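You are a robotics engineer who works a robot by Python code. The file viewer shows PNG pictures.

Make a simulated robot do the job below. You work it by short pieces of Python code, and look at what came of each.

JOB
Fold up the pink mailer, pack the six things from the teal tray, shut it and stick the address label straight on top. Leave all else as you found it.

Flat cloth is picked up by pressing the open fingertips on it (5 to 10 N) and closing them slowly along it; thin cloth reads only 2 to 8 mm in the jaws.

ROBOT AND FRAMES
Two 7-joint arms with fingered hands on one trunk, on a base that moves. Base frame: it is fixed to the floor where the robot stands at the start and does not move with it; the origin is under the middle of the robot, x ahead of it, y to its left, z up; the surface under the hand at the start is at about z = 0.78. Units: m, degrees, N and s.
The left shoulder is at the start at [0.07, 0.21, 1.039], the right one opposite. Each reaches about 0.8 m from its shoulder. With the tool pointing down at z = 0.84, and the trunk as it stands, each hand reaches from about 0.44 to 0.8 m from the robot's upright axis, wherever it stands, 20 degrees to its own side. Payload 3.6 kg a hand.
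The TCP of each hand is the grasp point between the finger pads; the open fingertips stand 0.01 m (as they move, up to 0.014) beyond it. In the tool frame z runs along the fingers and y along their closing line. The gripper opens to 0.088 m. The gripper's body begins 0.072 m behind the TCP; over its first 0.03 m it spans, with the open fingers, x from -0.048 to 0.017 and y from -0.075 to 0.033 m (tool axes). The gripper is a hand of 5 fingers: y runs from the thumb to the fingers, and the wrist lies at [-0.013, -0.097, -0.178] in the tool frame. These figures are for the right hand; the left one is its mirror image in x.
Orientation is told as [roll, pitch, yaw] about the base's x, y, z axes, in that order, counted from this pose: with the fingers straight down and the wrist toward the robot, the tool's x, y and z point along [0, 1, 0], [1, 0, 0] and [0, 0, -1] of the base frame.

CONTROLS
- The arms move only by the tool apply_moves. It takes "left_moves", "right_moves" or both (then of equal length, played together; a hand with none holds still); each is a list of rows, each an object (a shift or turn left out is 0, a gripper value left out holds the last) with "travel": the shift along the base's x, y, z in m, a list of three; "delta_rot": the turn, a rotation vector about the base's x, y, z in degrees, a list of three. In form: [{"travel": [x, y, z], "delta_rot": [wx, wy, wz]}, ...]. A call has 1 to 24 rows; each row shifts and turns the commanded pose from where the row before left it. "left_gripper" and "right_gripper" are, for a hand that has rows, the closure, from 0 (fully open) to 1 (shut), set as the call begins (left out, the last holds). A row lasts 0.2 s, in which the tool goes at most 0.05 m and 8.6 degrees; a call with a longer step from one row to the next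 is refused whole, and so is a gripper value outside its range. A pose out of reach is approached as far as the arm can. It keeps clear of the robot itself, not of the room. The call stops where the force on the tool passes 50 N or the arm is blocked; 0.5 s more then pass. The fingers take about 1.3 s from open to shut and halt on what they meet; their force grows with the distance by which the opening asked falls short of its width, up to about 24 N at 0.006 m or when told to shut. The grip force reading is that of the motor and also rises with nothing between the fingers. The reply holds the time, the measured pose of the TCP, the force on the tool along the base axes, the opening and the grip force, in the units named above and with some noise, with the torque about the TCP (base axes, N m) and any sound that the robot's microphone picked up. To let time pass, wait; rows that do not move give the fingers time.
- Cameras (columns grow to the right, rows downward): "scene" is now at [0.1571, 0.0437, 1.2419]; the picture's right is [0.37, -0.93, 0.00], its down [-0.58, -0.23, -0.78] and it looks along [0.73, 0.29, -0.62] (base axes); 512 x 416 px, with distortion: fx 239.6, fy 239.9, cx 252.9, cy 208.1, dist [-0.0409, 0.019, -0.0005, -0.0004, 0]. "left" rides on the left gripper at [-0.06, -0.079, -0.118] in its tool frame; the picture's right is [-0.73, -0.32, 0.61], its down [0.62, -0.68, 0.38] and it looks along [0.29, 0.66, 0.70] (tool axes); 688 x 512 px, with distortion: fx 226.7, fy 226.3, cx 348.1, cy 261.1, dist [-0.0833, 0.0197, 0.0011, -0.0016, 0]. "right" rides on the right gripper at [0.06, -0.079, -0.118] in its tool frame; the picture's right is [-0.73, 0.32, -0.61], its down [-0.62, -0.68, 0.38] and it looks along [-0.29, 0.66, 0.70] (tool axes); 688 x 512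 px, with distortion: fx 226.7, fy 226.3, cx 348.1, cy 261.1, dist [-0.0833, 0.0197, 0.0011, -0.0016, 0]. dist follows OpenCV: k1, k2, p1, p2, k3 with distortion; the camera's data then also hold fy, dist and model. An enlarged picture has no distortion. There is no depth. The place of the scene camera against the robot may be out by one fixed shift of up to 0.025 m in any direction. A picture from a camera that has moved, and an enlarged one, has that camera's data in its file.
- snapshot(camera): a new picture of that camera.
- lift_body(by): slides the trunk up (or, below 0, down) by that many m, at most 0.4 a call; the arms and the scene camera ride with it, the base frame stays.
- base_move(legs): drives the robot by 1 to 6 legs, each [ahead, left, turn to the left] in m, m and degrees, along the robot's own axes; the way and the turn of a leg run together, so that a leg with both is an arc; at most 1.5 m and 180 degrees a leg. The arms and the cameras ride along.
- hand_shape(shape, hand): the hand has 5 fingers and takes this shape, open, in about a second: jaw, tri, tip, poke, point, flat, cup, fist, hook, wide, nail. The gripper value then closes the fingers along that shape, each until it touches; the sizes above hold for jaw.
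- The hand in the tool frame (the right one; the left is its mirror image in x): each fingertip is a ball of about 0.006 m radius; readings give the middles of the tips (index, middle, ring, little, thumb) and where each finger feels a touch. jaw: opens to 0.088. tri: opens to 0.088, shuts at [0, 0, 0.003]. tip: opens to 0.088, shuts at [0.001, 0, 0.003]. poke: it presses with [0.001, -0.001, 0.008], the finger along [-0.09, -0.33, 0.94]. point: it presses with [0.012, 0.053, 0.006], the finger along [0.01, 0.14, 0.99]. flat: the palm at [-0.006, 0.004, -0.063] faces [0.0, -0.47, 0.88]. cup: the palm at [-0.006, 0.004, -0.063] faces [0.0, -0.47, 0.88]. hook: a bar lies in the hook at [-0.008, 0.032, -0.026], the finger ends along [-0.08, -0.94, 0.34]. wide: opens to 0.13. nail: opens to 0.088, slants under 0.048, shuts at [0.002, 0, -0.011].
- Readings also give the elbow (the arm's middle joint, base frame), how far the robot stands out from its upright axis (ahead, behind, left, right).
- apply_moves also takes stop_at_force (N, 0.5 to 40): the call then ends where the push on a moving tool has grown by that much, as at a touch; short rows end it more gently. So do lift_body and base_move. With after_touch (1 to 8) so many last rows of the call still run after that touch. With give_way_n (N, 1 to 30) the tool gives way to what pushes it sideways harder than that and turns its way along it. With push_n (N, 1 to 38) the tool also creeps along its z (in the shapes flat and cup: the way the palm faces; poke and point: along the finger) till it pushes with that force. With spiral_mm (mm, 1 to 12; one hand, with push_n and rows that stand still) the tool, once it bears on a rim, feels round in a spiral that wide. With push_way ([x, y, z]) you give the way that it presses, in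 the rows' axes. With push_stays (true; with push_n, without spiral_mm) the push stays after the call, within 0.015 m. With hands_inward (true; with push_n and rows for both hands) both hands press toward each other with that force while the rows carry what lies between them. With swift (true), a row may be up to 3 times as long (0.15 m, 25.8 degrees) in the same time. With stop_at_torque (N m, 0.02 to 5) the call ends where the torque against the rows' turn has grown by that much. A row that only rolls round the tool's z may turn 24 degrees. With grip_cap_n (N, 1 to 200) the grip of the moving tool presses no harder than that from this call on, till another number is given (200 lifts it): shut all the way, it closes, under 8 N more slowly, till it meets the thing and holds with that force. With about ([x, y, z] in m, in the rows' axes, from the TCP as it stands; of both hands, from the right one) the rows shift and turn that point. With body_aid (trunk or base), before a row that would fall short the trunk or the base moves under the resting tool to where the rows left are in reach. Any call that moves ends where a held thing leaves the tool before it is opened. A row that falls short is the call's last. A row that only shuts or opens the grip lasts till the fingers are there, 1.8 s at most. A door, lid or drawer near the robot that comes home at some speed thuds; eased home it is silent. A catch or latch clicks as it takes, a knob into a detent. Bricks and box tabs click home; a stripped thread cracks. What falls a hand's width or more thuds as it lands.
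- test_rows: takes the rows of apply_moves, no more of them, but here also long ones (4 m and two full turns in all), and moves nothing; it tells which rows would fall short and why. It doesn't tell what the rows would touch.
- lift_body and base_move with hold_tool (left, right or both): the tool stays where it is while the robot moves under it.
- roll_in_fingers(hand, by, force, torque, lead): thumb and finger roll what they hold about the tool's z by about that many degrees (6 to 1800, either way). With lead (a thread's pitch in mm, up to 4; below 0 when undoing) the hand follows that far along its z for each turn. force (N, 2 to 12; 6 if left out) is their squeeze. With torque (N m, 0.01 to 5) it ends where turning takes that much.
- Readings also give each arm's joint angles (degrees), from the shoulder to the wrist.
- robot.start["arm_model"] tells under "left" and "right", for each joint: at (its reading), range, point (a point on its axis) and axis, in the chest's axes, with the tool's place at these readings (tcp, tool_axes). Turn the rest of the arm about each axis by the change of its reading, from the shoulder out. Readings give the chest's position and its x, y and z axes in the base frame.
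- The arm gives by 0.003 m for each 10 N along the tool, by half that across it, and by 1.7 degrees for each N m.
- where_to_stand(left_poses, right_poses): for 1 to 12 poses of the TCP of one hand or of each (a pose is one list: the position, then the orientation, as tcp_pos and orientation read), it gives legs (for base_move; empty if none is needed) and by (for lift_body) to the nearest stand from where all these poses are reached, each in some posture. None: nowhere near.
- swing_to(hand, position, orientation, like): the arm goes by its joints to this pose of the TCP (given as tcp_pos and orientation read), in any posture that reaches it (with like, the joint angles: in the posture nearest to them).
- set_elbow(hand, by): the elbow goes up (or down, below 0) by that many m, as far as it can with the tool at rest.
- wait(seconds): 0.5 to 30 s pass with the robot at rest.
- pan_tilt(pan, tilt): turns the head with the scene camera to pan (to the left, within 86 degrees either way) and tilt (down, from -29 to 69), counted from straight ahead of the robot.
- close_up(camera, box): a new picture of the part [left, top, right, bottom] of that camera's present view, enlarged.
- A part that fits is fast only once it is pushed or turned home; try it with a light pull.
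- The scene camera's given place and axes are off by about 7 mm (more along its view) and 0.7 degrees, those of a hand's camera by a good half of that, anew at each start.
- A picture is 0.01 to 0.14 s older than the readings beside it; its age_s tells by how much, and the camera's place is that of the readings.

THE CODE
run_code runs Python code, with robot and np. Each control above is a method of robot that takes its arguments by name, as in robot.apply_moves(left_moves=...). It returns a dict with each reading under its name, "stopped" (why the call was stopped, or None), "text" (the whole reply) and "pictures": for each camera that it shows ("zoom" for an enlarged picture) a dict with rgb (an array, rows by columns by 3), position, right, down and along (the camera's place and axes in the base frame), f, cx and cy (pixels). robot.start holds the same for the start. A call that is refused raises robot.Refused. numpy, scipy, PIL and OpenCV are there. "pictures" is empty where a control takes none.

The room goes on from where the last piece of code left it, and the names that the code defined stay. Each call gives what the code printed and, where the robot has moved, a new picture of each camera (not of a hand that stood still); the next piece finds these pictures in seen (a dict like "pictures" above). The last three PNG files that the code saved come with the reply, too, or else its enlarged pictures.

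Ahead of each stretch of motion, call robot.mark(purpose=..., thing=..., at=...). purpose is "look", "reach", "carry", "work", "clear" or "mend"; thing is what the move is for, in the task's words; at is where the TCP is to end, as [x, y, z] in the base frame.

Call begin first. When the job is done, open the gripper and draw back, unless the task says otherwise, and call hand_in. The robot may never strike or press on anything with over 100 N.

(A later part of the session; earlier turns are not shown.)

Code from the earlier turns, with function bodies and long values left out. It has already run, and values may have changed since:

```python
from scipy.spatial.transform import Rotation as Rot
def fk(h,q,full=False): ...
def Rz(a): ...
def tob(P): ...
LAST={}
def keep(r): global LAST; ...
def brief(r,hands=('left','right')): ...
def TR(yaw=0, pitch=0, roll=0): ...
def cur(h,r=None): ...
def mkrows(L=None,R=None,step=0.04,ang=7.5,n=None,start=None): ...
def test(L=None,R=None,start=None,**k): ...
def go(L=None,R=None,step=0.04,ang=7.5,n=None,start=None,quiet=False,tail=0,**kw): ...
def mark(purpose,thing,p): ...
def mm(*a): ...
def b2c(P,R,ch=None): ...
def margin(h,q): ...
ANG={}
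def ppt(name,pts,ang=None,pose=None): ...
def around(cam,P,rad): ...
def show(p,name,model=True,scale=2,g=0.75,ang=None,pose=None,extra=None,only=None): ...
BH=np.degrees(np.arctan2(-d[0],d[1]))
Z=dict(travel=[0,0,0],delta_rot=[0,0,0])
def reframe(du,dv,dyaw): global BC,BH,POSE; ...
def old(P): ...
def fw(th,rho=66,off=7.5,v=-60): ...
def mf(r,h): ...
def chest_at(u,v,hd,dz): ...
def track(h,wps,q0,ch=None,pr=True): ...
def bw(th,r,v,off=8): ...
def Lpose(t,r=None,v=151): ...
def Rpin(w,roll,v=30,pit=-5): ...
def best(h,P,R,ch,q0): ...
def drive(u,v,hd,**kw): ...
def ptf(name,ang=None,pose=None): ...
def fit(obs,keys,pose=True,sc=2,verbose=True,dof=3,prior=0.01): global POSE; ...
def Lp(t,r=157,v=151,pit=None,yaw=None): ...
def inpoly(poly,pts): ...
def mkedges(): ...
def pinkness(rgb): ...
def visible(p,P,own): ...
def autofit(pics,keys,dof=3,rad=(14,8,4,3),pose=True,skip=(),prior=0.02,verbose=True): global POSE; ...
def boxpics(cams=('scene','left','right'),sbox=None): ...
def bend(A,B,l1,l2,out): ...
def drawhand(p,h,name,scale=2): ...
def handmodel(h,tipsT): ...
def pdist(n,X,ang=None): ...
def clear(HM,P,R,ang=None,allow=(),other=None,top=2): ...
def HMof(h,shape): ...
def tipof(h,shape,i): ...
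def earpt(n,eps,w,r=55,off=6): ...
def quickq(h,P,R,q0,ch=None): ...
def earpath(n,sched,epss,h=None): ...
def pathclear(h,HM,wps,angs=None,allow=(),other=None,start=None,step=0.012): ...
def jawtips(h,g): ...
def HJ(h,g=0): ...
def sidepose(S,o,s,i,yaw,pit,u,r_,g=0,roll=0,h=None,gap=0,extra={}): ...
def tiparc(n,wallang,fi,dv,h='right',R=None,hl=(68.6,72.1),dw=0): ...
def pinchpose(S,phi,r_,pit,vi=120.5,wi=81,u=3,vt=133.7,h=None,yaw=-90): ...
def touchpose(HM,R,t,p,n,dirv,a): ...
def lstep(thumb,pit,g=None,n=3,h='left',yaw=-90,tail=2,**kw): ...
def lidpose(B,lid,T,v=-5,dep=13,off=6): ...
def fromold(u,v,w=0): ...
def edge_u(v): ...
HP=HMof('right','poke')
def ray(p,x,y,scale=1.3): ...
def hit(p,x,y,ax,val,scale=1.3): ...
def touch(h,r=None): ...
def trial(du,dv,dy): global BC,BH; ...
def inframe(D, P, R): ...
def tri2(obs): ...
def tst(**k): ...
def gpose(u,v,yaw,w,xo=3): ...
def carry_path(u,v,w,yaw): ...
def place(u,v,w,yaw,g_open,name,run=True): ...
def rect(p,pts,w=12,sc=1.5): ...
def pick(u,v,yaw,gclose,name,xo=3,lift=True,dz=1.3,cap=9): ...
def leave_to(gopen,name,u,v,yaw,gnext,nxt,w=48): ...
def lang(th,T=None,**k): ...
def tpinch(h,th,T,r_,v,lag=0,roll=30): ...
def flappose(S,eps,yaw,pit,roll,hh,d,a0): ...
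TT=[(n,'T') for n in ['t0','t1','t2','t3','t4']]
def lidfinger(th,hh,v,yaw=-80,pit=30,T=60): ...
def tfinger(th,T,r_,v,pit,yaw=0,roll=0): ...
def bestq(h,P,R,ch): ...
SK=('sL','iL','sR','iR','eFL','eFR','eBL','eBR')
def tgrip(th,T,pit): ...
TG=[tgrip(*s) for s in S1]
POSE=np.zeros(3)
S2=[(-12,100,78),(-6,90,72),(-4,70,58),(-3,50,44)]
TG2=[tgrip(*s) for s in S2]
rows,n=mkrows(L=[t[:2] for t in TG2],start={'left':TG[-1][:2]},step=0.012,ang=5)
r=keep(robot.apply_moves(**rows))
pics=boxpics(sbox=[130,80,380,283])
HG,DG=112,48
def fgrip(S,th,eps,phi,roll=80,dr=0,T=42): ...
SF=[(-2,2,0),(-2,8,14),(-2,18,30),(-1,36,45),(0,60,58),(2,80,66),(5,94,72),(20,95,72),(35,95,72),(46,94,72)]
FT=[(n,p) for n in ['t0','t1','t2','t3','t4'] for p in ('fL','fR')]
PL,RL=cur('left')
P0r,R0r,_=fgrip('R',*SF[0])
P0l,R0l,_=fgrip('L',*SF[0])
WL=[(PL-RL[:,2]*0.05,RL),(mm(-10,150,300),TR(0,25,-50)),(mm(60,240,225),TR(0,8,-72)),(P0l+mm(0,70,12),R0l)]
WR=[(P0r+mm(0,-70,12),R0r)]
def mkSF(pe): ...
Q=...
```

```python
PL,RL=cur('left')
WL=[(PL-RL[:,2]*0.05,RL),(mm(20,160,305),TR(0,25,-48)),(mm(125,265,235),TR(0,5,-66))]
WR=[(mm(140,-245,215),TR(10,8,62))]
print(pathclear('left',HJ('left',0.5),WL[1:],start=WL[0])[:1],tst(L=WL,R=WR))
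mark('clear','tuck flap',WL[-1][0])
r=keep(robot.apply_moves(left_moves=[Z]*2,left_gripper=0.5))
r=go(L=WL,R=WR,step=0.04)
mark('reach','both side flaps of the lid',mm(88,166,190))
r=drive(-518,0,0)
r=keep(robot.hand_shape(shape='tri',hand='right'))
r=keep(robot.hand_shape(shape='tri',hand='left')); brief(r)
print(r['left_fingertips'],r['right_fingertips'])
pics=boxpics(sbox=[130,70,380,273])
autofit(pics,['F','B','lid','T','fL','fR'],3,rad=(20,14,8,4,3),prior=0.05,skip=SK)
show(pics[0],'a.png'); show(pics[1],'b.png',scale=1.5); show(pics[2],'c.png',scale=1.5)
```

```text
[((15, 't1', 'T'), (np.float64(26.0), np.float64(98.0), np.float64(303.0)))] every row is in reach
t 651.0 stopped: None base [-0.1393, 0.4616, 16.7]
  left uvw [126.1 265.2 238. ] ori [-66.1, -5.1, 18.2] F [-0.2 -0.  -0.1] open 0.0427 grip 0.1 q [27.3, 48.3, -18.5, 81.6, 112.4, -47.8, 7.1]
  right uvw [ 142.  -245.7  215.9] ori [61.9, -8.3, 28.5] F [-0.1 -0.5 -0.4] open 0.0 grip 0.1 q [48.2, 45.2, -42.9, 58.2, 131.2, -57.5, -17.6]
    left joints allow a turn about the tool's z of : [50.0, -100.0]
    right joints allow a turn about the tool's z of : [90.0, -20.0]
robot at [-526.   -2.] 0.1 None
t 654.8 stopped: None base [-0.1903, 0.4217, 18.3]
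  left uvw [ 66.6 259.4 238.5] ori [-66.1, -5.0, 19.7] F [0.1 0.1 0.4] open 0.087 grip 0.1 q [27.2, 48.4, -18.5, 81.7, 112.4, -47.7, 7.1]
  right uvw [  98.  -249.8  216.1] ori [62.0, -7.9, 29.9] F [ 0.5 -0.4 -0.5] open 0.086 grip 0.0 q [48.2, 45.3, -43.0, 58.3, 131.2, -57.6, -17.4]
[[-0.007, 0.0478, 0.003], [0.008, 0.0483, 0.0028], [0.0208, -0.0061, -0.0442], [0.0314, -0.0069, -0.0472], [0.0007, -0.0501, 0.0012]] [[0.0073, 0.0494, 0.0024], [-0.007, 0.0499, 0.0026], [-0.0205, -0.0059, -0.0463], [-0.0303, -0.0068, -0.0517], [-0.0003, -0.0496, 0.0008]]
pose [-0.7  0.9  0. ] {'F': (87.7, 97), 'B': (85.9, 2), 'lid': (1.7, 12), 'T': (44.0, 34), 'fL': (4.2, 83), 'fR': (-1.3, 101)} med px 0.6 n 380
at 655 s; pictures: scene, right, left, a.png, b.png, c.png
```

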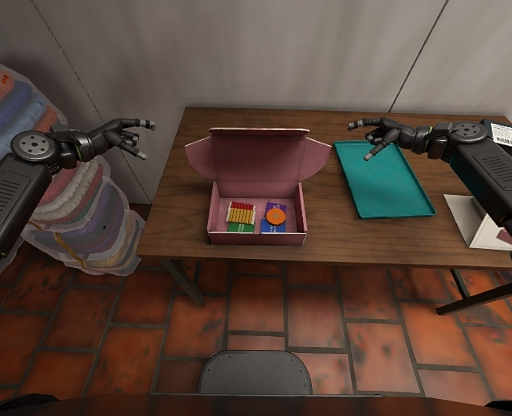

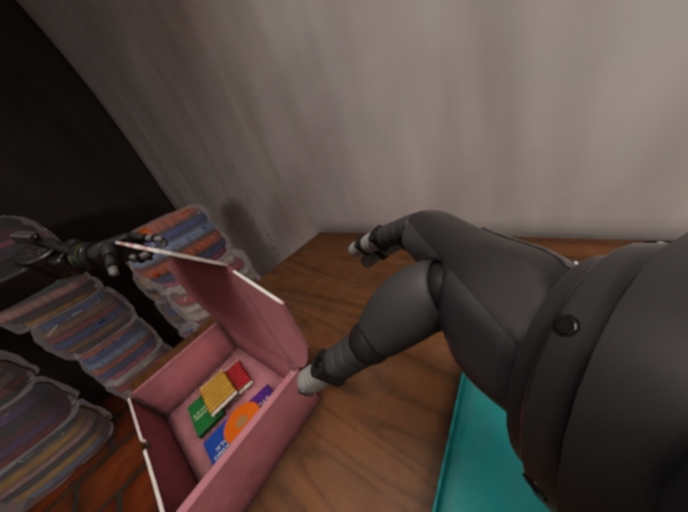

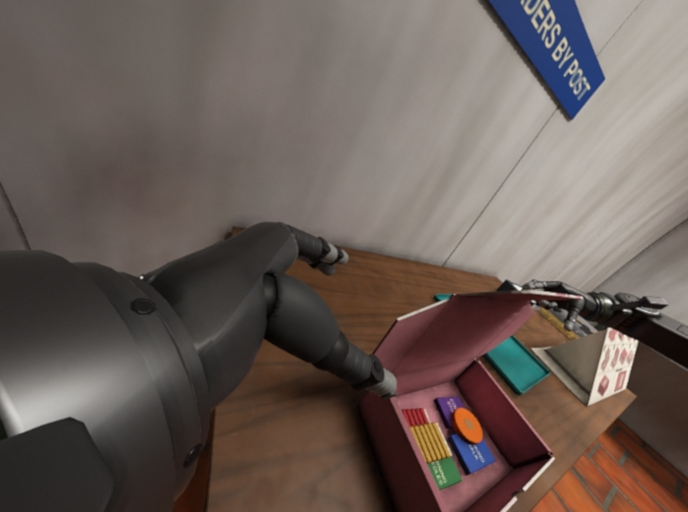

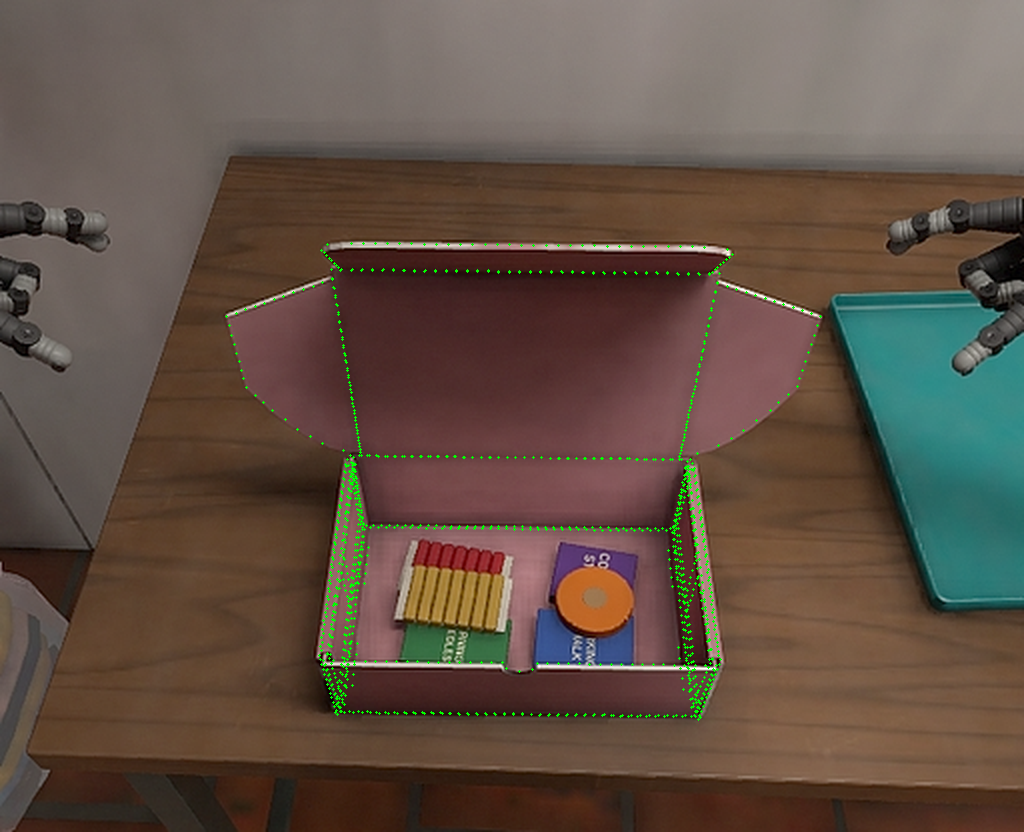

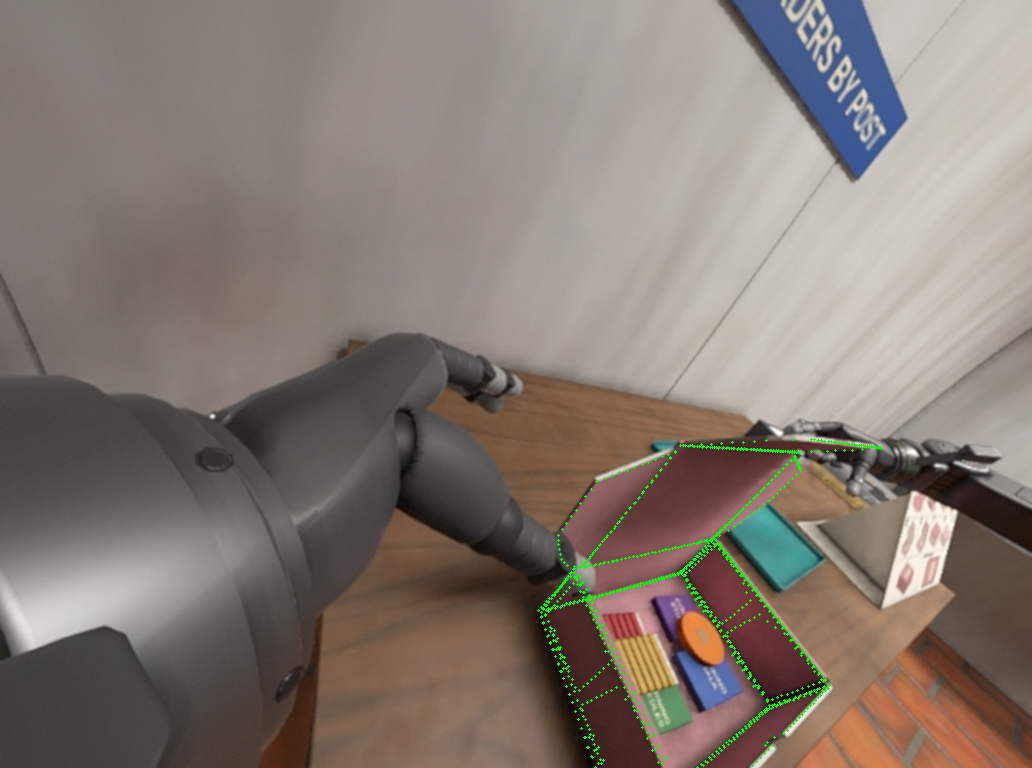

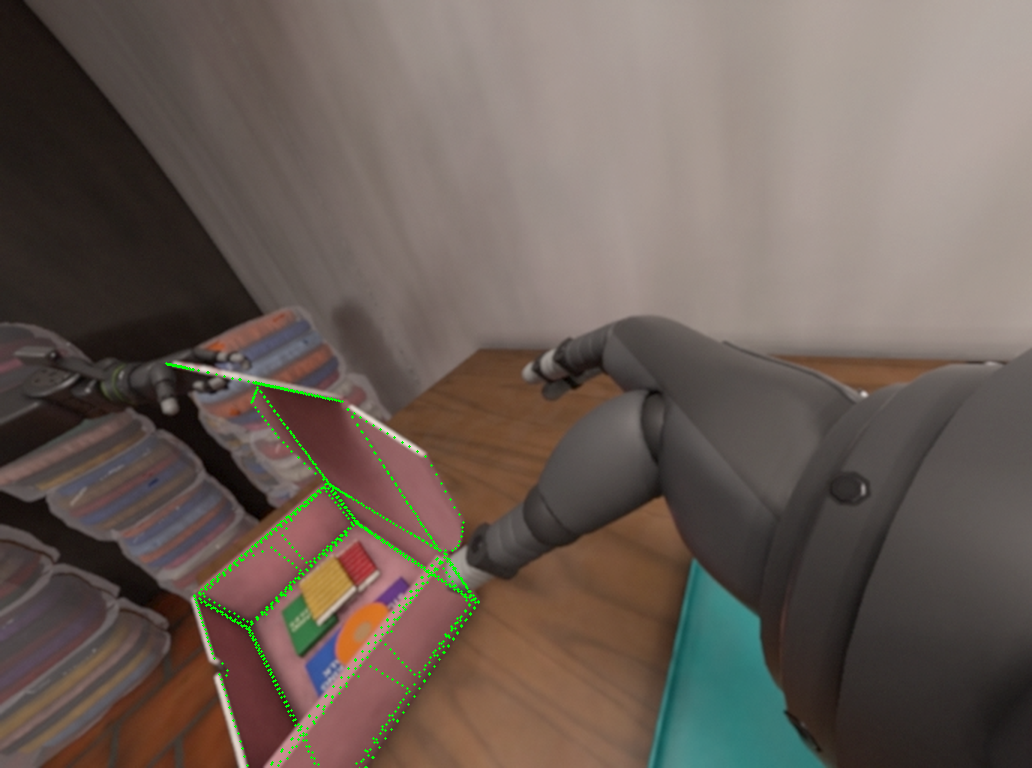

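```python
reframe(*POSE[:3]); ANG.update(F=86.5,B=86.5,lid=1.2,T=44,fL=4,fR=-1)
def tritips(h,g):
    T=np.array([[7.3,49.5-43.5*g,2.5],[-7,49.5-43.5*g,2.6],[-20.5,-5.9,-46.3],[-30.3,-6.8,-51.7],[0,-49.6+42.6*g,1+2*g]])/1000
    T[[0,1,4],2]+=0.004*4*g*(1-g)
    return T*([1,1,1] if h=='right' else [-1,1,1])
HT=lambda h,g: handmodel(h,tritips(h,g))
HTr,HTl=HT('right',0.97),HT('left',0.97)
SF=[(-2.3,1.5,0),(-2,8,14),(-2,18,30),(-1,36,44),(0,60,57),(2,80,63),(5,94,66),(20,95,66),(35,95,66),(46,94,66)]
GR=[fgrip('R',*s,roll=70,T=44,dr=min(i,1)*0.7) for i,s in enumerate(SF)];GL=[fgrip('L',*s,roll=70,T=44,dr=min(i,1)*0.7) for i,s in enumerate(SF)]
for s,gr,gl in zip(SF,GR,GL): print(s,(gr[0]*1000).round(0),clear(HTr,*gr,allow=FT,other=(HTl,gl[0],gl[1]),top=3))
WR=[(GR[0][0]+mm(2,-38,13),GR[0][1]),(GR[0][0]+mm(1,0,0),GR[0][1],0.6)];WL=[(GL[0][0]+mm(-1,38,13),GL[0][1]),(GL[0][0]+mm(-2,0,0),GL[0][1],0.6)]
print(pathclear('right',HT('right',0.6),WR)[:1],pathclear('left',HT('left',0.6),WL)[:1])
t=tst(L=WL+[g[:2] for g in GL],R=WR+[g[:2] for g in GR]);print(t)
if t.startswith('every'):
    mark('reach','both side flaps of the lid',GR[0][0])
    r=go(L=WL,R=WR,step=0.03,left_gripper=0.6,right_gripper=0.6)
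    pl=around('left',GL[0][0],70);pr=around('right',GR[0][0],70)
    show(pl,'a.png',scale=1.3,only=['fL','lid']);show(pr,'b.png',scale=1.3,only=['fR','lid'])
```

```text
(-2.3, 1.5, 0) [  89. -166.  190.] [(3, 'f0', 'fR'), (38, 't0', 'lid'), (58, 't0', 'T')]
(-2, 8, 14) [  83. -165.  190.] [(1, 'f0', 'fR'), (40, 't0', 'lid'), (59, 't0', 'T')]
(-2, 18, 30) [  74. -163.  190.] [(0, 'f0', 'fR'), (39, 't4', 'lid'), (60, 't0', 'T')]
(-1, 36, 44) [  58. -156.  190.] [(1, 'f0', 'fR'), (40, 't4', 'lid'), (59, 't0', 'T')]
(0, 60, 57) [  42. -141.  190.] [(4, 'f0', 'fR'), (38, 't0', 'lid'), (57, 't0', 'T')]
(2, 80, 63) [  32. -125.  188.] [(1, 'f4', 'fR'), (36, 't0', 'lid'), (54, 't0', 'T')]
(5, 94, 66) [  26. -113.  185.] [(-3, 'f4', 'fR'), (35, 't0', 'lid'), (52, 't0', 'T')]
(20, 95, 66) [   1. -112.  167.] [(-4, 'f4', 'fR'), (33, 't0', 'lid'), (52, 't0', 'T')]
(35, 95, 66) [ -19. -112.  142.] [(-3, 'f4', 'fR'), (32, 't0', 'lid'), (40, 'thenar', 'T')]
(46, 94, 66) [ -30. -113.  121.] [(-2, 'f4', 'fR'), (22, 'f3', 'oR'), (22, 'f3', 'sR')]
[((11, 'f2', 'fR'), (np.float64(90.0), np.float64(-166.0), np.float64(190.0)))] [((11, 'f2', 'fL'), (np.float64(87.0), np.float64(166.0), np.float64(190.0)))]
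every row is in reach
t 656.5 stopped: None base [-0.1903, 0.4217, 18.3]
  left uvw [ 88.1 167.1 192.7] ori [-69.9, -0.2, 18.1] F [-0.3  0.5 -0.1] open 0.0348 grip 0.0 q [30.7, 37.3, -26.6, 77.8, 105.6, -43.2, 11.9]
  right uvw [  89.6 -165.   188.1] ori [70.0, -0.1, 18.5] F [-0.4  0.3 -0.4] open 0.035 grip 0.0 q [39.9, 45.1, -47.5, 77.2, 125.9, -32.0, 3.3]
    left joints allow a turn about the tool's z of : [50.0, -100.0]
    right joints allow a turn about the tool's z of : [110.0, -50.0]
at 656 s; pictures: scene, right, left, a.png, b.png
```

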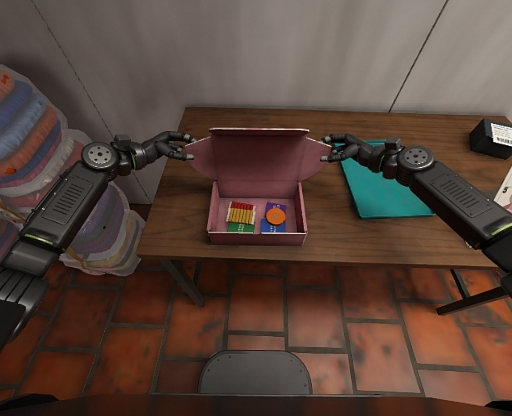

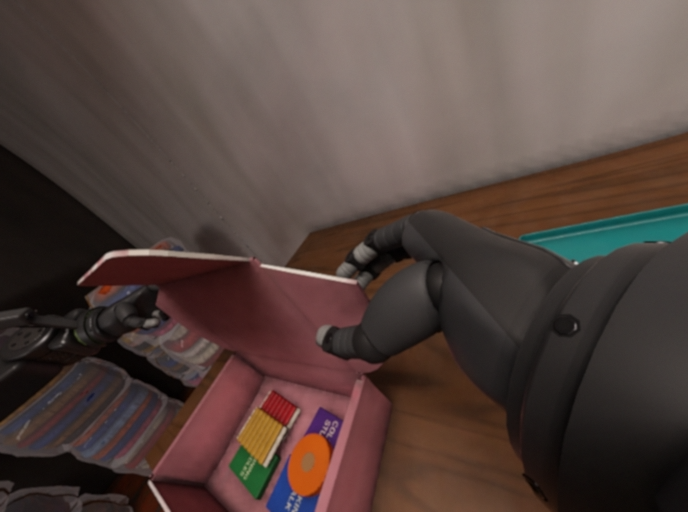

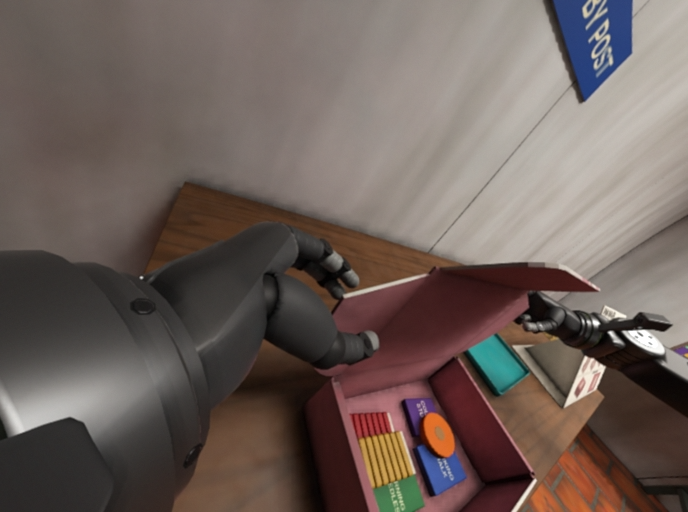

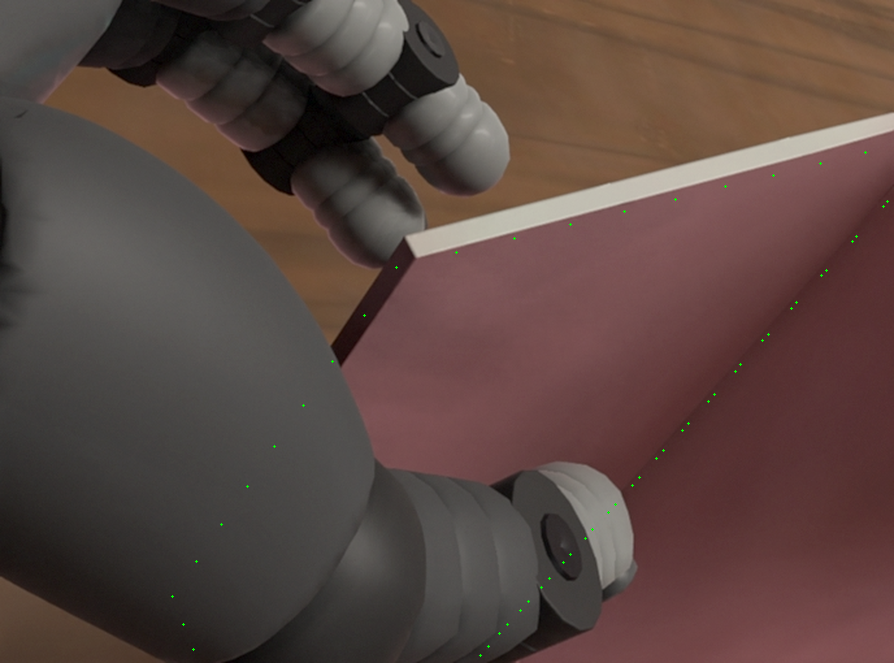

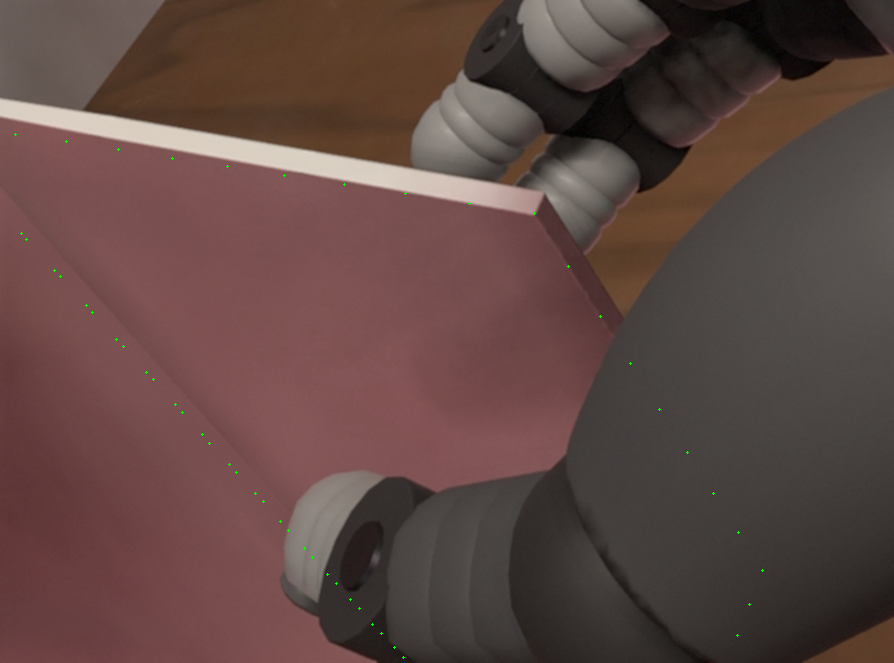

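```python
import inspect
print(ANG, POSE)
for h in ('left','right'):
    P,R=cur(h); print(h,np.round(P*1000,1))
print(SF)
for g in GL: print(np.round(g[0]*1000,1))
```

```text
{'F': 86.5, 'eFL': 90, 'eFR': 90, 'B': 86.5, 'lid': 1.2, 'oL': 90, 'oR': 90, 'fL': 4, 'fR': -1, 'T': 44, 'eBL': 90, 'eBR': 90, 'sL': 88, 'iL': 92, 'sR': 82, 'iR': 98} [0. 0. 0.]
left [ 88.1 167.1 192.7]
right [  89.6 -165.   188.1]
[(-2.3, 1.5, 0), (-2, 8, 14), (-2, 18, 30), (-1, 36, 44), (0, 60, 57), (2, 80, 63), (5, 94, 66), (20, 95, 66), (35, 95, 66), (46, 94, 66)]
[ 89.4 165.8 190.2]
[ 82.7 165.3 189.7]
[ 73.9 163.1 190. ]
[ 58.  155.9 190.1]
[ 42.2 140.6 189.6]
[ 32.5 124.7 187.9]
[ 26.1 112.9 185. ]
[  0.5 112.1 166.5]
[-19.5 112.1 142. ]
[-29.8 112.9 121.1]
at 656 s; pictures: none, as the robot has not moved
```

```python
mark('work','lid side flaps',GL[6][0])
Zr=[dict(travel=[0,0,0],delta_rot=[0,0,0])]
r=keep(robot.apply_moves(left_moves=Zr*6,right_moves=Zr*6,left_gripper=1.0,right_gripper=1.0,grip_cap_n=200))
brief(r,['left','right'])
print(touch('left'),touch('right'))
```

```text
t 660.0 stopped: None base [-0.1903, 0.4217, 18.3]
  left uvw [ 88.3 166.5 192.7] ori [-69.9, -0.2, 18.1] F [ 0.6 -2.   0.3] open 0.0001 grip 24.2 q [30.7, 37.3, -26.6, 78.0, 105.5, -43.1, 12.0]
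  right uvw [  89.2 -165.4  187.6] ori [70.0, -0.1, 18.5] F [-1.4  1.1 -0.1] open 0.0 grip 23.9 q [39.8, 45.3, -47.5, 77.4, 125.9, -31.9, 3.4]
    left_mean force : [0.29, -0.54, 0.04]
    left_touch : [[-0.0079, -0.0001, 0.0026], [0.0069, -0.0011, 0.0025], None, None, [0.0004, -0.0041, 0.0015]]
    right_mean force : [-0.12, 0.49, 0.18]
    right_touch : [[0.0088, 0.001, 0.0031], [-0.0072, 0.0003, 0.003], None, None, [0.0011, -0.0024, 0.0011]]
    left joints allow a turn about the tool's z of : [50.0, -100.0]
    right joints allow a turn about the tool's z of : [110.0, -50.0]
[[88.2, 161.3, 199.2], [87.2, 166.5, 185.3], None, None, [84.2, 165.2, 191.8]] [[90.1, -159.5, 194.8], [89.5, -165.0, 179.8], None, None, [86.8, -164.0, 188.2]]
at 660 s; pictures: scene, right, left
```

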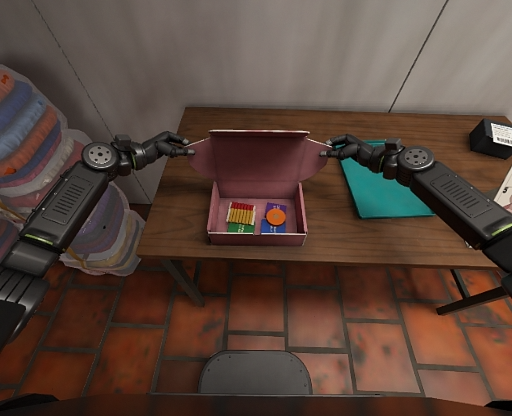

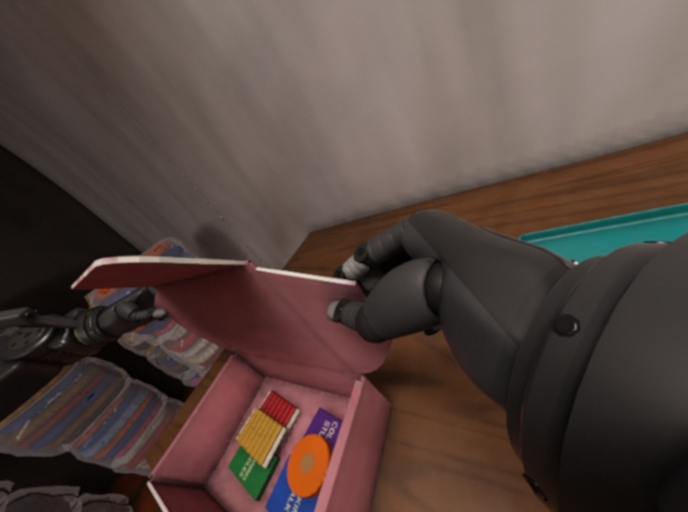

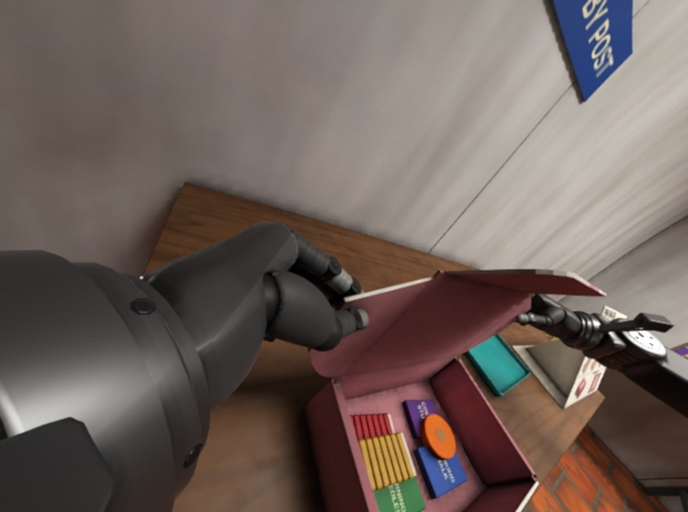

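```python
oL=cur('left')[0]-GL[0][0];oR=cur('right')[0]-GR[0][0];print(oL*1000,oR*1000)
def offs(G,o,i):
    th=SF[i][0];hdir=np.array([-np.sin(np.radians(th)),0,np.cos(np.radians(th))])
    return (G[i][0]+hdir*o[2],G[i][1])
wl=[offs(GL,oL,i) for i in range(1,5)];wr=[offs(GR,oR,i) for i in range(1,5)]
print(tst(L=wl,R=wr))
r=go(L=wl,R=wr,step=0.008,ang=4,tail=2)
print(touch('left'),touch('right'))
```

```text
[-1.12834709  0.64528264  2.42528075] [-0.27548969  0.40735879 -2.67471925]
every row is in reach
t 663.7 stopped: None base [-0.1903, 0.4218, 18.3]
  left uvw [ 41.2 140.9 191.7] ori [-70.6, -0.4, 75.4] F [0.7 3.4 2.4] open 0.0001 grip 23.7 q [-0.5, 0.9, -11.0, 116.6, -23.3, -44.4, 100.1]
  right uvw [  41.3 -145.7  189.2] ori [69.8, -0.2, -39.4] F [-0.2 -3.7 -0.4] open 0.0 grip 24.7 q [65.1, 46.1, -101.8, 116.5, 163.3, 79.4, 2.7]
    left_mean force : [-1.45, 4.39, 3.36]
    left_touch : [[-0.0067, -0.0001, 0.0027], [0.0074, 0.0003, 0.0026], None, None, [-0.0015, -0.0025, 0.0017]]
    right_mean force : [1.27, -4.63, 0.11]
    right_touch : [[0.008, 0.002, 0.0032], [-0.007, 0.0017, 0.0028], None, None, [0.0007, -0.0013, 0.0016]]
    left joints allow a turn about the tool's z of : [310.0, -20.0]
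    right joints allow a turn about the tool's z of : [0.0, -230.0]
[[45.1, 138.2, 197.1], [41.3, 141.2, 183.8], None, None, [41.6, 137.7, 192.5]] [[47.2, -144.3, 195.6], [42.4, -147.1, 181.6], None, None, [42.1, -143.7, 189.3]]
at 664 s; pictures: scene, right, left
```

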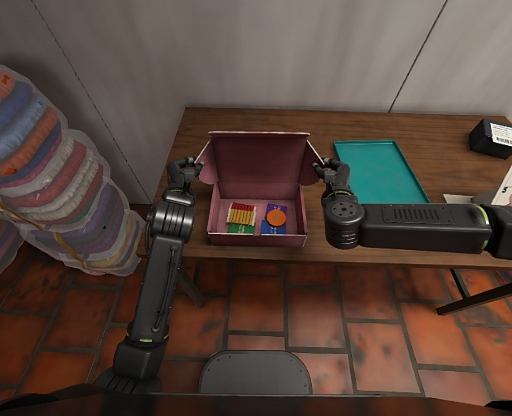

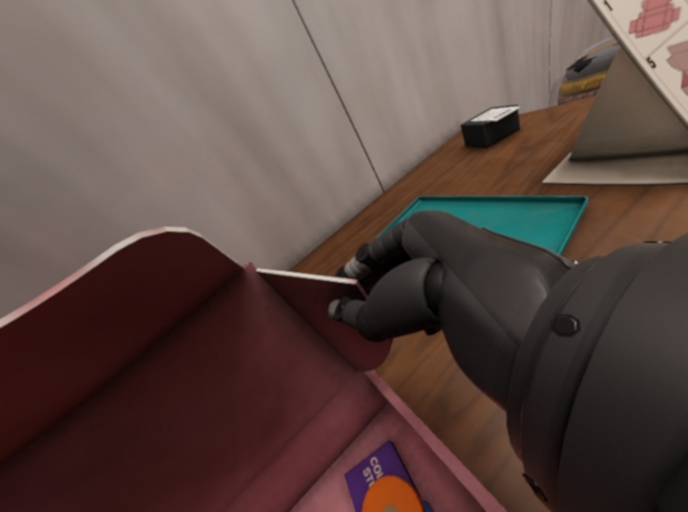

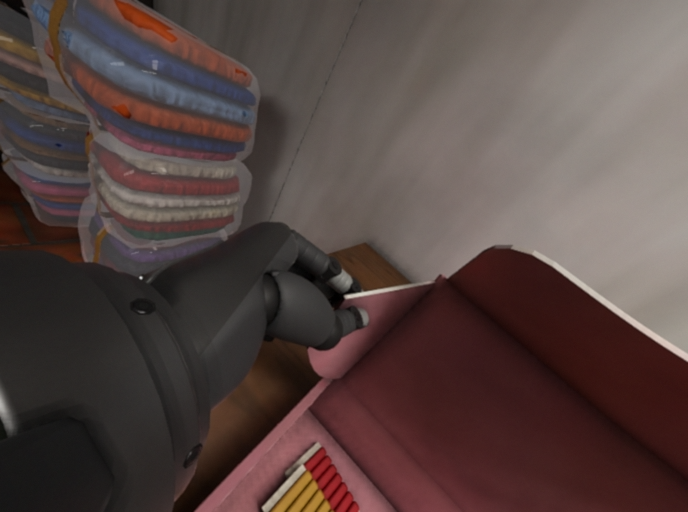

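```python
for h in ('left','right'):
    print(h,[ (j['range']) for j in robot.start['arm_model'][h]['joints']] if 'joints' in robot.start['arm_model'][h] else robot.start['arm_model'][h].keys())
ANG.update(fL=58,fR=55,lid=3.5)
pics=boxpics(sbox=[130,70,380,273])
autofit(pics,['lid','fL','fR','T','B'],3,rad=(14,8,4,3),prior=0.05,skip=SK)
for p,n in zip(pics,'abc'): show(p,n+'.png',scale=1.4)
wl=[offs(GL,oL,i) for i in range(5,10)];wr=[offs(GR,oR,i) for i in range(5,10)]
print([np.round(w[0]*1000,1) for w in wr])
test(L=wl,R=wr)
print(LAST.get('text'))
```

```text
left dict_keys(['at', 'range', 'point', 'axis', 'slides', 'tcp', 'tool_axes'])
right dict_keys(['at', 'range', 'point', 'axis', 'slides', 'tcp', 'tool_axes'])
pose [-4.7 -1.   0.1] {'lid': (1.8, 6), 'fL': (59.3, 53), 'fR': (57.0, 44), 'T': (48.3, 52), 'B': (86.2, 0)} med px 0.54 n 207
[array([  32.6, -124.7,  185.2]), array([  26.4, -112.9,  182.3]), array([   1.4, -112.1,  164. ]), array([ -18. , -112.1,  139.8]), array([ -27.9, -112.9,  119.3])]
every row is in reach
left fingertips at the last pose, as now bent (base frame): [[0.25, 0.688, 0.909], [0.245, 0.689, 0.896], [0.185, 0.689, 0.903], [0.178, 0.687, 0.895], [0.246, 0.68, 0.904]]
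right fingertips at the last pose, as now bent (base frame): [[0.324, 0.477, 0.909], [0.32, 0.474, 0.895], [0.27, 0.44, 0.901], [0.264, 0.436, 0.893], [0.315, 0.482, 0.903]]
time_s: 663.7
left_tcp_pos: [0.3023, 0.7352, 0.9744]
left_orientation: [-70.6, -0.4, 75.4]
left_wrist_force: [-0.4, 3.5, 2.4]
left_mean force: [-1.45, 4.39, 3.36]
left_moment: [0.06, -0.05, 0.07]
left_opening: 0.0001
left_finger_force: 23.7
left_shape: tri
left_fingertips: [[-0.0072, 0.0028, 0.0027], [0.0067, 0.0035, 0.0034], [0.0208, -0.0028, -0.0543], [0.0309, -0.0053, -0.0589], [-0.0005, -0.0066, 0.0011]]
left_touch: [[-0.0067, -0.0001, 0.0027], [0.0074, 0.0003, 0.0026], -, -, [-0.0015, -0.0025, 0.0017]]
left_joint angles: [-0.5, 0.9, -11.0, 116.6, -23.3, -44.4, 100.1]
left_elbow: [-0.1612, 0.6499, 0.9204]
right_tcp_pos: [0.3922, 0.463, 0.9719]
right_orientation: [69.8, -0.2, -39.4]
right_wrist_force: [1.0, -3.6, -0.4]
right_mean force: [1.27, -4.63, 0.11]
right_moment: [-0.01, -0.05, -0.08]
right_opening: 0.0
right_finger_force: 24.7
right_shape: tri
right_fingertips: [[0.0073, 0.0053, 0.0032], [-0.0066, 0.0055, 0.0021], [-0.0212, -0.004, -0.055], [-0.0316, -0.0051, -0.0587], [0.001, -0.0049, 0.0017]]
right_touch: [[0.008, 0.002, 0.0032], [-0.007, 0.0017, 0.0028], -, -, [0.0007, -0.0013, 0.0016]]
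right_joint angles: [65.1, 46.1, -101.8, 116.5, 163.3, 79.4, 2.7]
right_elbow: [0.2077, 0.1184, 1.1242]
left joints allow a turn about the tool's z of: [310.0, -20.0]
right joints allow a turn about the tool's z of: [0.0, -230.0]
trunk travel left (down, up): [-0.763, 0.177]
robot x, y, heading: [-0.1903, 0.4218, 18.3]
stands out: [0.579, 0.267, 0.267, 0.479]
chest position: [-0.1868, 0.4214, 1.2274]
chest axes: [[0.9493, 0.3142, -0.0018], [-0.3142, 0.9493, 0.0007], [0.0019, -0.0001, 1.0]]
head pan, tilt: [0.1, 54.9]
at 664 s; pictures: scene, a.png, b.png, c.png
```

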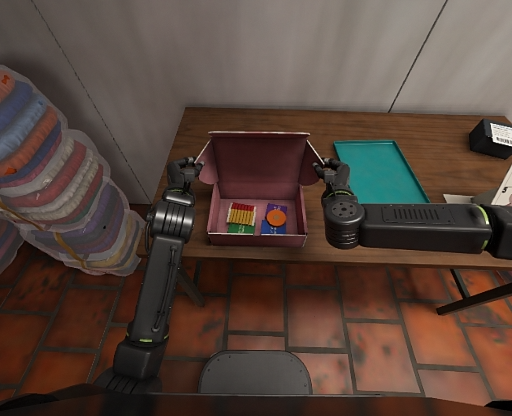

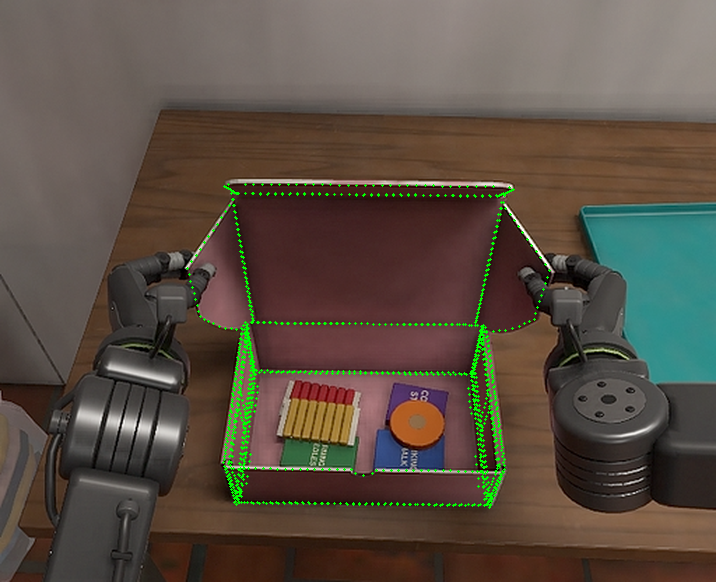

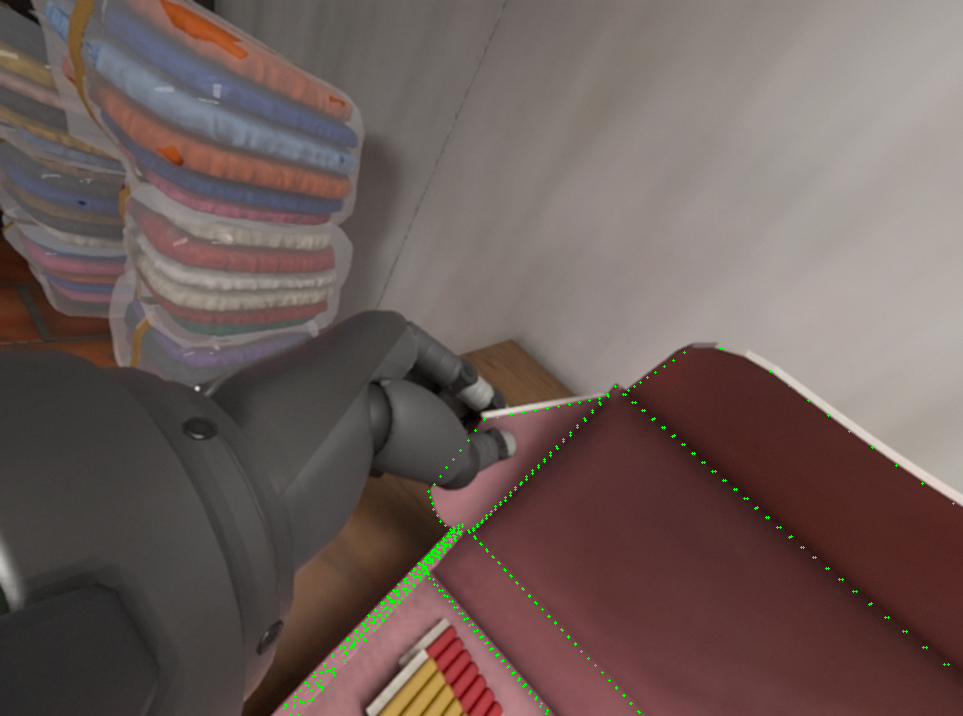

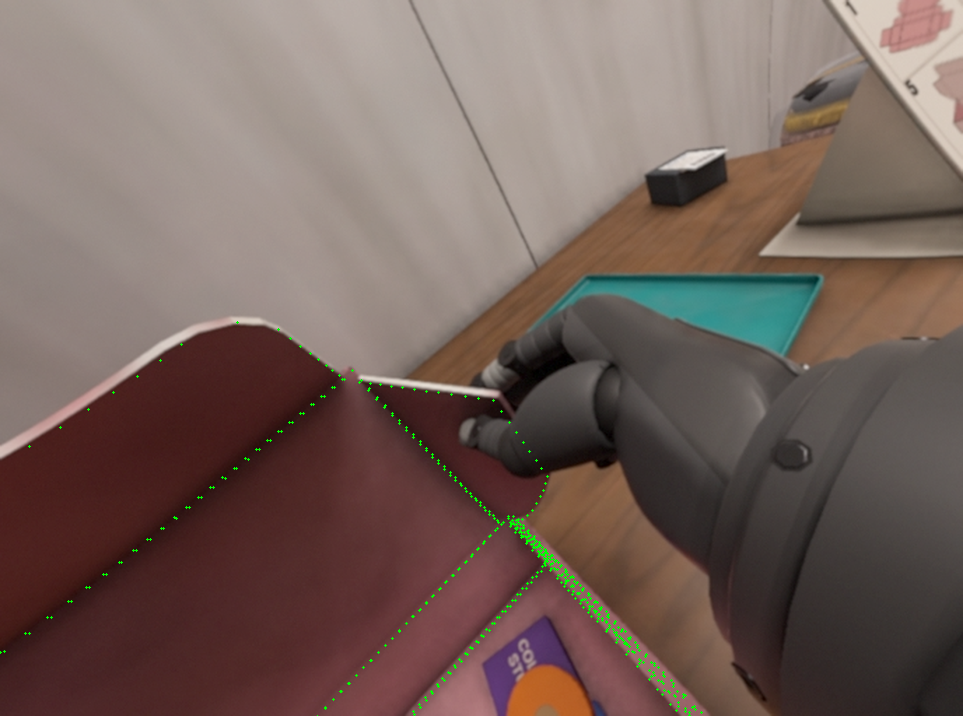

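```python
def ikfree(h,P,Rt,q,it=20):
    q=np.array(q,float)
    for k in range(it):
        p,R,pp,ax=fk(h,q,True);e=np.r_[P-p,0.3*Rot.from_matrix(Rt@R.T).as_rotvec()]
        if np.linalg.norm(e)<1e-5:break
        J=np.vstack([np.cross(ax,p-pp).T,0.3*ax.T]);dq=np.degrees(J.T@np.linalg.solve(J@J.T+1e-5*np.eye(6),e));m=abs(dq).max()
        q+=dq*min(1,15/m)
    return q
def selfm(h,P,R,q0,n=14,ds=9,ch=None):
    a,b=b2c(P,R,ch);q0=ikfree(h,a,b,q0);out=[]
    for sg in (-1,1):
        q=q0.copy();prev=None;L=[]
        for i in range(n):
            p,Rr,pp,ax=fk(h,q,True);J=np.vstack([np.cross(ax,p-pp).T,0.3*ax.T]);nv=np.linalg.svd(J)[2][-1]
            if prev is None: nv*=np.sign(nv[2])*sg
            else: nv*=np.sign(nv@prev)
            prev=nv;q=ikfree(h,a,b,q+ds*nv);L.append(q.copy())
        out+= L[::-1]+[q0] if sg<0 else L
    return out
qR=np.array(LAST['right_joint angles'])
for nm,(P,R) in (('now',cur('right')),('94',wr[1]),('46',wr[4])):
    print(nm)
    for q in selfm('right',P,R,qR,n=12,ds=15)[8:]:
        print(q.round(0),'elb z',round(fk('right',q,True)[2][3][2],3),'m',margin('right',q).min().round(0))
```

```text
now
[  95.   32. -140.  116.  176.   84.   31.] elb z 0.002 m -12.0
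[  89.   37. -131.  116.  172.   83.   23.] elb z -0.025 m -8.0
[  81.   41. -122.  116.  169.   82.   16.] elb z -0.052 m -5.0
[  74.   44. -112.  116.  166.   80.    9.] elb z -0.078 m -2.0
[  65.   46. -102.  116.  164.   79.    3.] elb z -0.104 m 0.0
[ 57.  46. -92. 116. 161.  77.  -3.] elb z -0.128 m 3.0
[ 48.  46. -81. 116. 159.  75.  -9.] elb z -0.153 m 5.0
[ 40.  45. -71. 116. 157.  72. -16.] elb z -0.177 m 7.0
[ 32.  42. -61. 116. 155.  70. -22.] elb z -0.201 m 9.0
[ 24.  38. -52. 116. 154.  67. -29.] elb z -0.226 m 10.0
[ 17.  33. -43. 116. 153.  63. -37.] elb z -0.249 m 11.0
[ 12.  27. -34. 116. 152.  59. -45.] elb z -0.27 m 12.0
[  7.  20. -27. 116. 152.  55. -54.] elb z -0.287 m 12.0
[  4.  12. -20. 116. 152.  51. -64.] elb z -0.299 m 12.0
[  1.   5. -14. 116. 154.  47. -74.] elb z -0.306 m 10.0
[ -1.  -3.  -9. 116. 157.  44. -84.] elb z -0.306 m 7.0
[ -1. -11.  -4. 116. 160.  41. -95.] elb z -0.302 m 4.0
94
[  90.   22. -134.  114.  186.   97.   33.] elb z -0.018 m -22.0
[  84.   27. -127.  114.  181.   98.   25.] elb z -0.046 m -17.0
[  77.   31. -118.  114.  175.   97.   17.] elb z -0.075 m -16.0
[  70.   34. -109.  114.  170.   96.   10.] elb z -0.103 m -15.0
[  62.   36. -100.  114.  165.   95.    3.] elb z -0.13 m -14.0
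[ 54.  36. -91. 114. 160.  93.  -4.] elb z -0.157 m -12.0
[ 45.  36. -81. 114. 156.  90. -10.] elb z -0.183 m -9.0
[ 37.  34. -72. 114. 152.  87. -16.] elb z -0.208 m -6.0
[ 30.  31. -63. 114. 148.  83. -23.] elb z -0.233 m -2.0
[ 22.  27. -54. 114. 144.  79. -29.] elb z -0.255 m 2.0
[ 16.  22. -45. 114. 141.  74. -36.] elb z -0.275 m 7.0
[ 10.  16. -38. 114. 138.  68. -43.] elb z -0.291 m 13.0
[  5.   9. -30. 114. 135.  62. -50.] elb z -0.302 m 19.0
[  1.   1. -24. 114. 134.  55. -58.] elb z -0.306 m 24.0
[ -2.  -7. -18. 114. 133.  49. -66.] elb z -0.304 m 16.0
[ -5. -15. -12. 114. 134.  42. -75.] elb z -0.295 m 8.0
[ -6. -23.  -7. 114. 136.  36. -84.] elb z -0.281 m -0.0
46
[  79.   20. -138.  113.  180.  105.   38.] elb z -0.075 m -24.0
[  74.   25. -131.  113.  173.  105.   30.] elb z -0.098 m -24.0
[  67.   29. -123.  113.  167.  103.   22.] elb z -0.122 m -22.0
[  60.   32. -114.  113.  161.  101.   15.] elb z -0.146 m -20.0
[  53.   34. -105.  113.  155.   99.    9.] elb z -0.168 m -18.0
[ 45.  36. -96. 113. 150.  96.   3.] elb z -0.191 m -15.0
[ 37.  36. -86. 113. 146.  92.  -3.] elb z -0.212 m -11.0
[ 29.  35. -77. 113. 141.  88.  -9.] elb z -0.232 m -7.0
[ 21.  33. -68. 113. 137.  83. -14.] elb z -0.251 m -2.0
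[ 13.  30. -59. 113. 133.  78. -20.] elb z -0.268 m 3.0
[  6.  25. -50. 113. 130.  72. -25.] elb z -0.284 m 9.0
[ -0.  19. -42. 113. 127.  65. -31.] elb z -0.296 m 16.0
[ -6.  13. -34. 113. 124.  58. -37.] elb z -0.304 m 23.0
[-10.   5. -27. 113. 122.  50. -43.] elb z -0.307 m 28.0
[-14.  -3. -21. 113. 121.  42. -50.] elb z -0.304 m 20.0
[-16. -11. -15. 113. 122.  35. -57.] elb z -0.296 m 12.0
[-18. -19. -10. 113. 124.  28. -66.] elb z -0.284 m 4.0
at 664 s; pictures: none, as the robot has not moved
```

```python
r=keep(robot.set_elbow(hand='right',by=-0.19));brief(r,['left','right']);print(r['right_elbow'])
```

```text
t 665.8 stopped: None base [-0.1902, 0.4217, 18.3]
  left uvw [ 41.  140.6 191.8] ori [-70.6, -0.4, 75.4] F [-0.5  2.6  2.6] open 0.0001 grip 24.0 q [-0.5, 0.8, -11.0, 116.5, -23.3, -44.4, 100.1]
  right uvw [  42.  -141.1  190. ] ori [69.7, 0.0, -39.0] F [ 0.5 -3.1 -1.1] open 0.0 grip 23.9 q [5.9, 17.9, -25.5, 116.3, 151.9, 54.3, -56.7]
    left_touch : [[-0.0067, 0.0008, 0.0027], [0.0071, -0.001, 0.0029], None, None, [-0.0009, -0.003, 0.0014]]
    right_touch : [[0.0078, 0.0017, 0.0027], [-0.0073, 0.001, 0.0036], None, None, [0.0008, -0.0025, 0.002]]
[0.0241, 0.1822, 0.9368]
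at 666 s; pictures: scene, right
```

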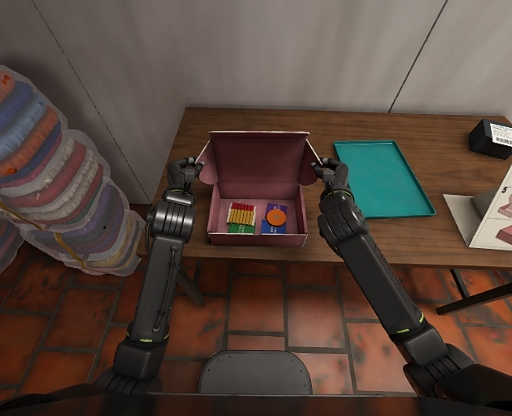

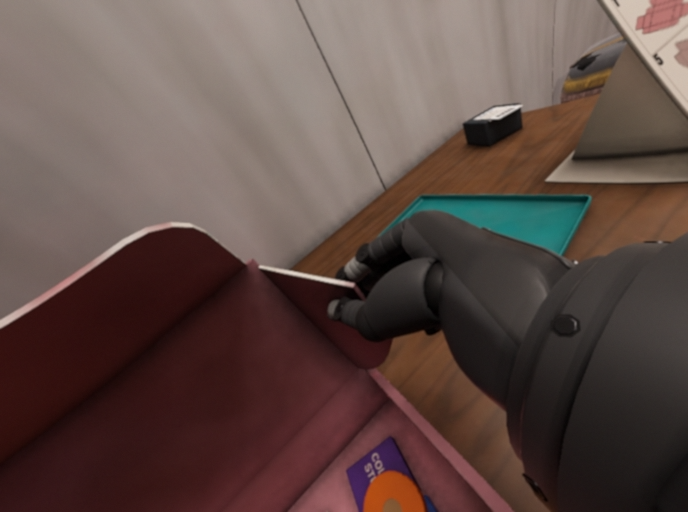

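```python
r=go(L=wl[:2],R=wr[:2],step=0.007,ang=4,tail=2)
print(touch('left'),touch('right'))
ANG.update(fL=92,fR=92,lid=7)
pics=boxpics(sbox=[130,70,380,273])
autofit(pics,['lid','fL','fR','T','B'],3,rad=(14,8,4,3),prior=0.05,skip=SK)
for p,n in zip(pics,'abc'): show(p,n+'.png',scale=1.4)
```

```text
t 667.3 stopped: None base [-0.1902, 0.4217, 18.3]
  left uvw [ 25.7 115.3 189.1] ori [-69.9, 0.1, 85.3] F [ 0.8 13.   5.2] open 0.0001 grip 23.9 q [-1.4, -4.4, -18.8, 115.6, -45.6, -52.2, 115.3]
  right uvw [  26.3 -119.4  185.2] ori [70.7, -0.4, -49.1] F [  0.1 -15.5  -0.4] open 0.0006 grip 24.0 q [5.7, 11.4, -32.3, 114.8, 134.7, 64.6, -47.4]
    left_mean force : [-4.35, 11.5, 5.47]
    left_touch : [[-0.0092, 0.0023, 0.0049], [0.0039, 0.0018, 0.0093], None, None, [-0.0019, -0.0048, -0.0011]]
    right_mean force : [4.78, -13.96, 0.08]
    right_touch : [[0.0079, 0.0031, 0.005], [-0.0031, 0.0027, 0.0091], None, None, [0.0008, -0.0091, -0.0184]]
    left joints allow a turn about the tool's z of : [220.0, -10.0]
    right joints allow a turn about the tool's z of : [40.0, -230.0]
[[33.8, 114.4, 196.0], [33.3, 114.0, 182.2], None, None, [23.5, 111.0, 191.2]] [[34.2, -119.4, 191.0], [34.3, -119.0, 179.2], None, None, [7.0, -117.6, 191.9]]
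pose [-6.3  0.2 -1. ] {'lid': (-13.9, 7), 'fL': (93.0, 31), 'fR': (91.8, 30), 'T': (53.6, 17), 'B': (98.8, 0)} med px 0.58 n 112
at 667 s; pictures: scene, right, left, a.png, b.png, c.png
```

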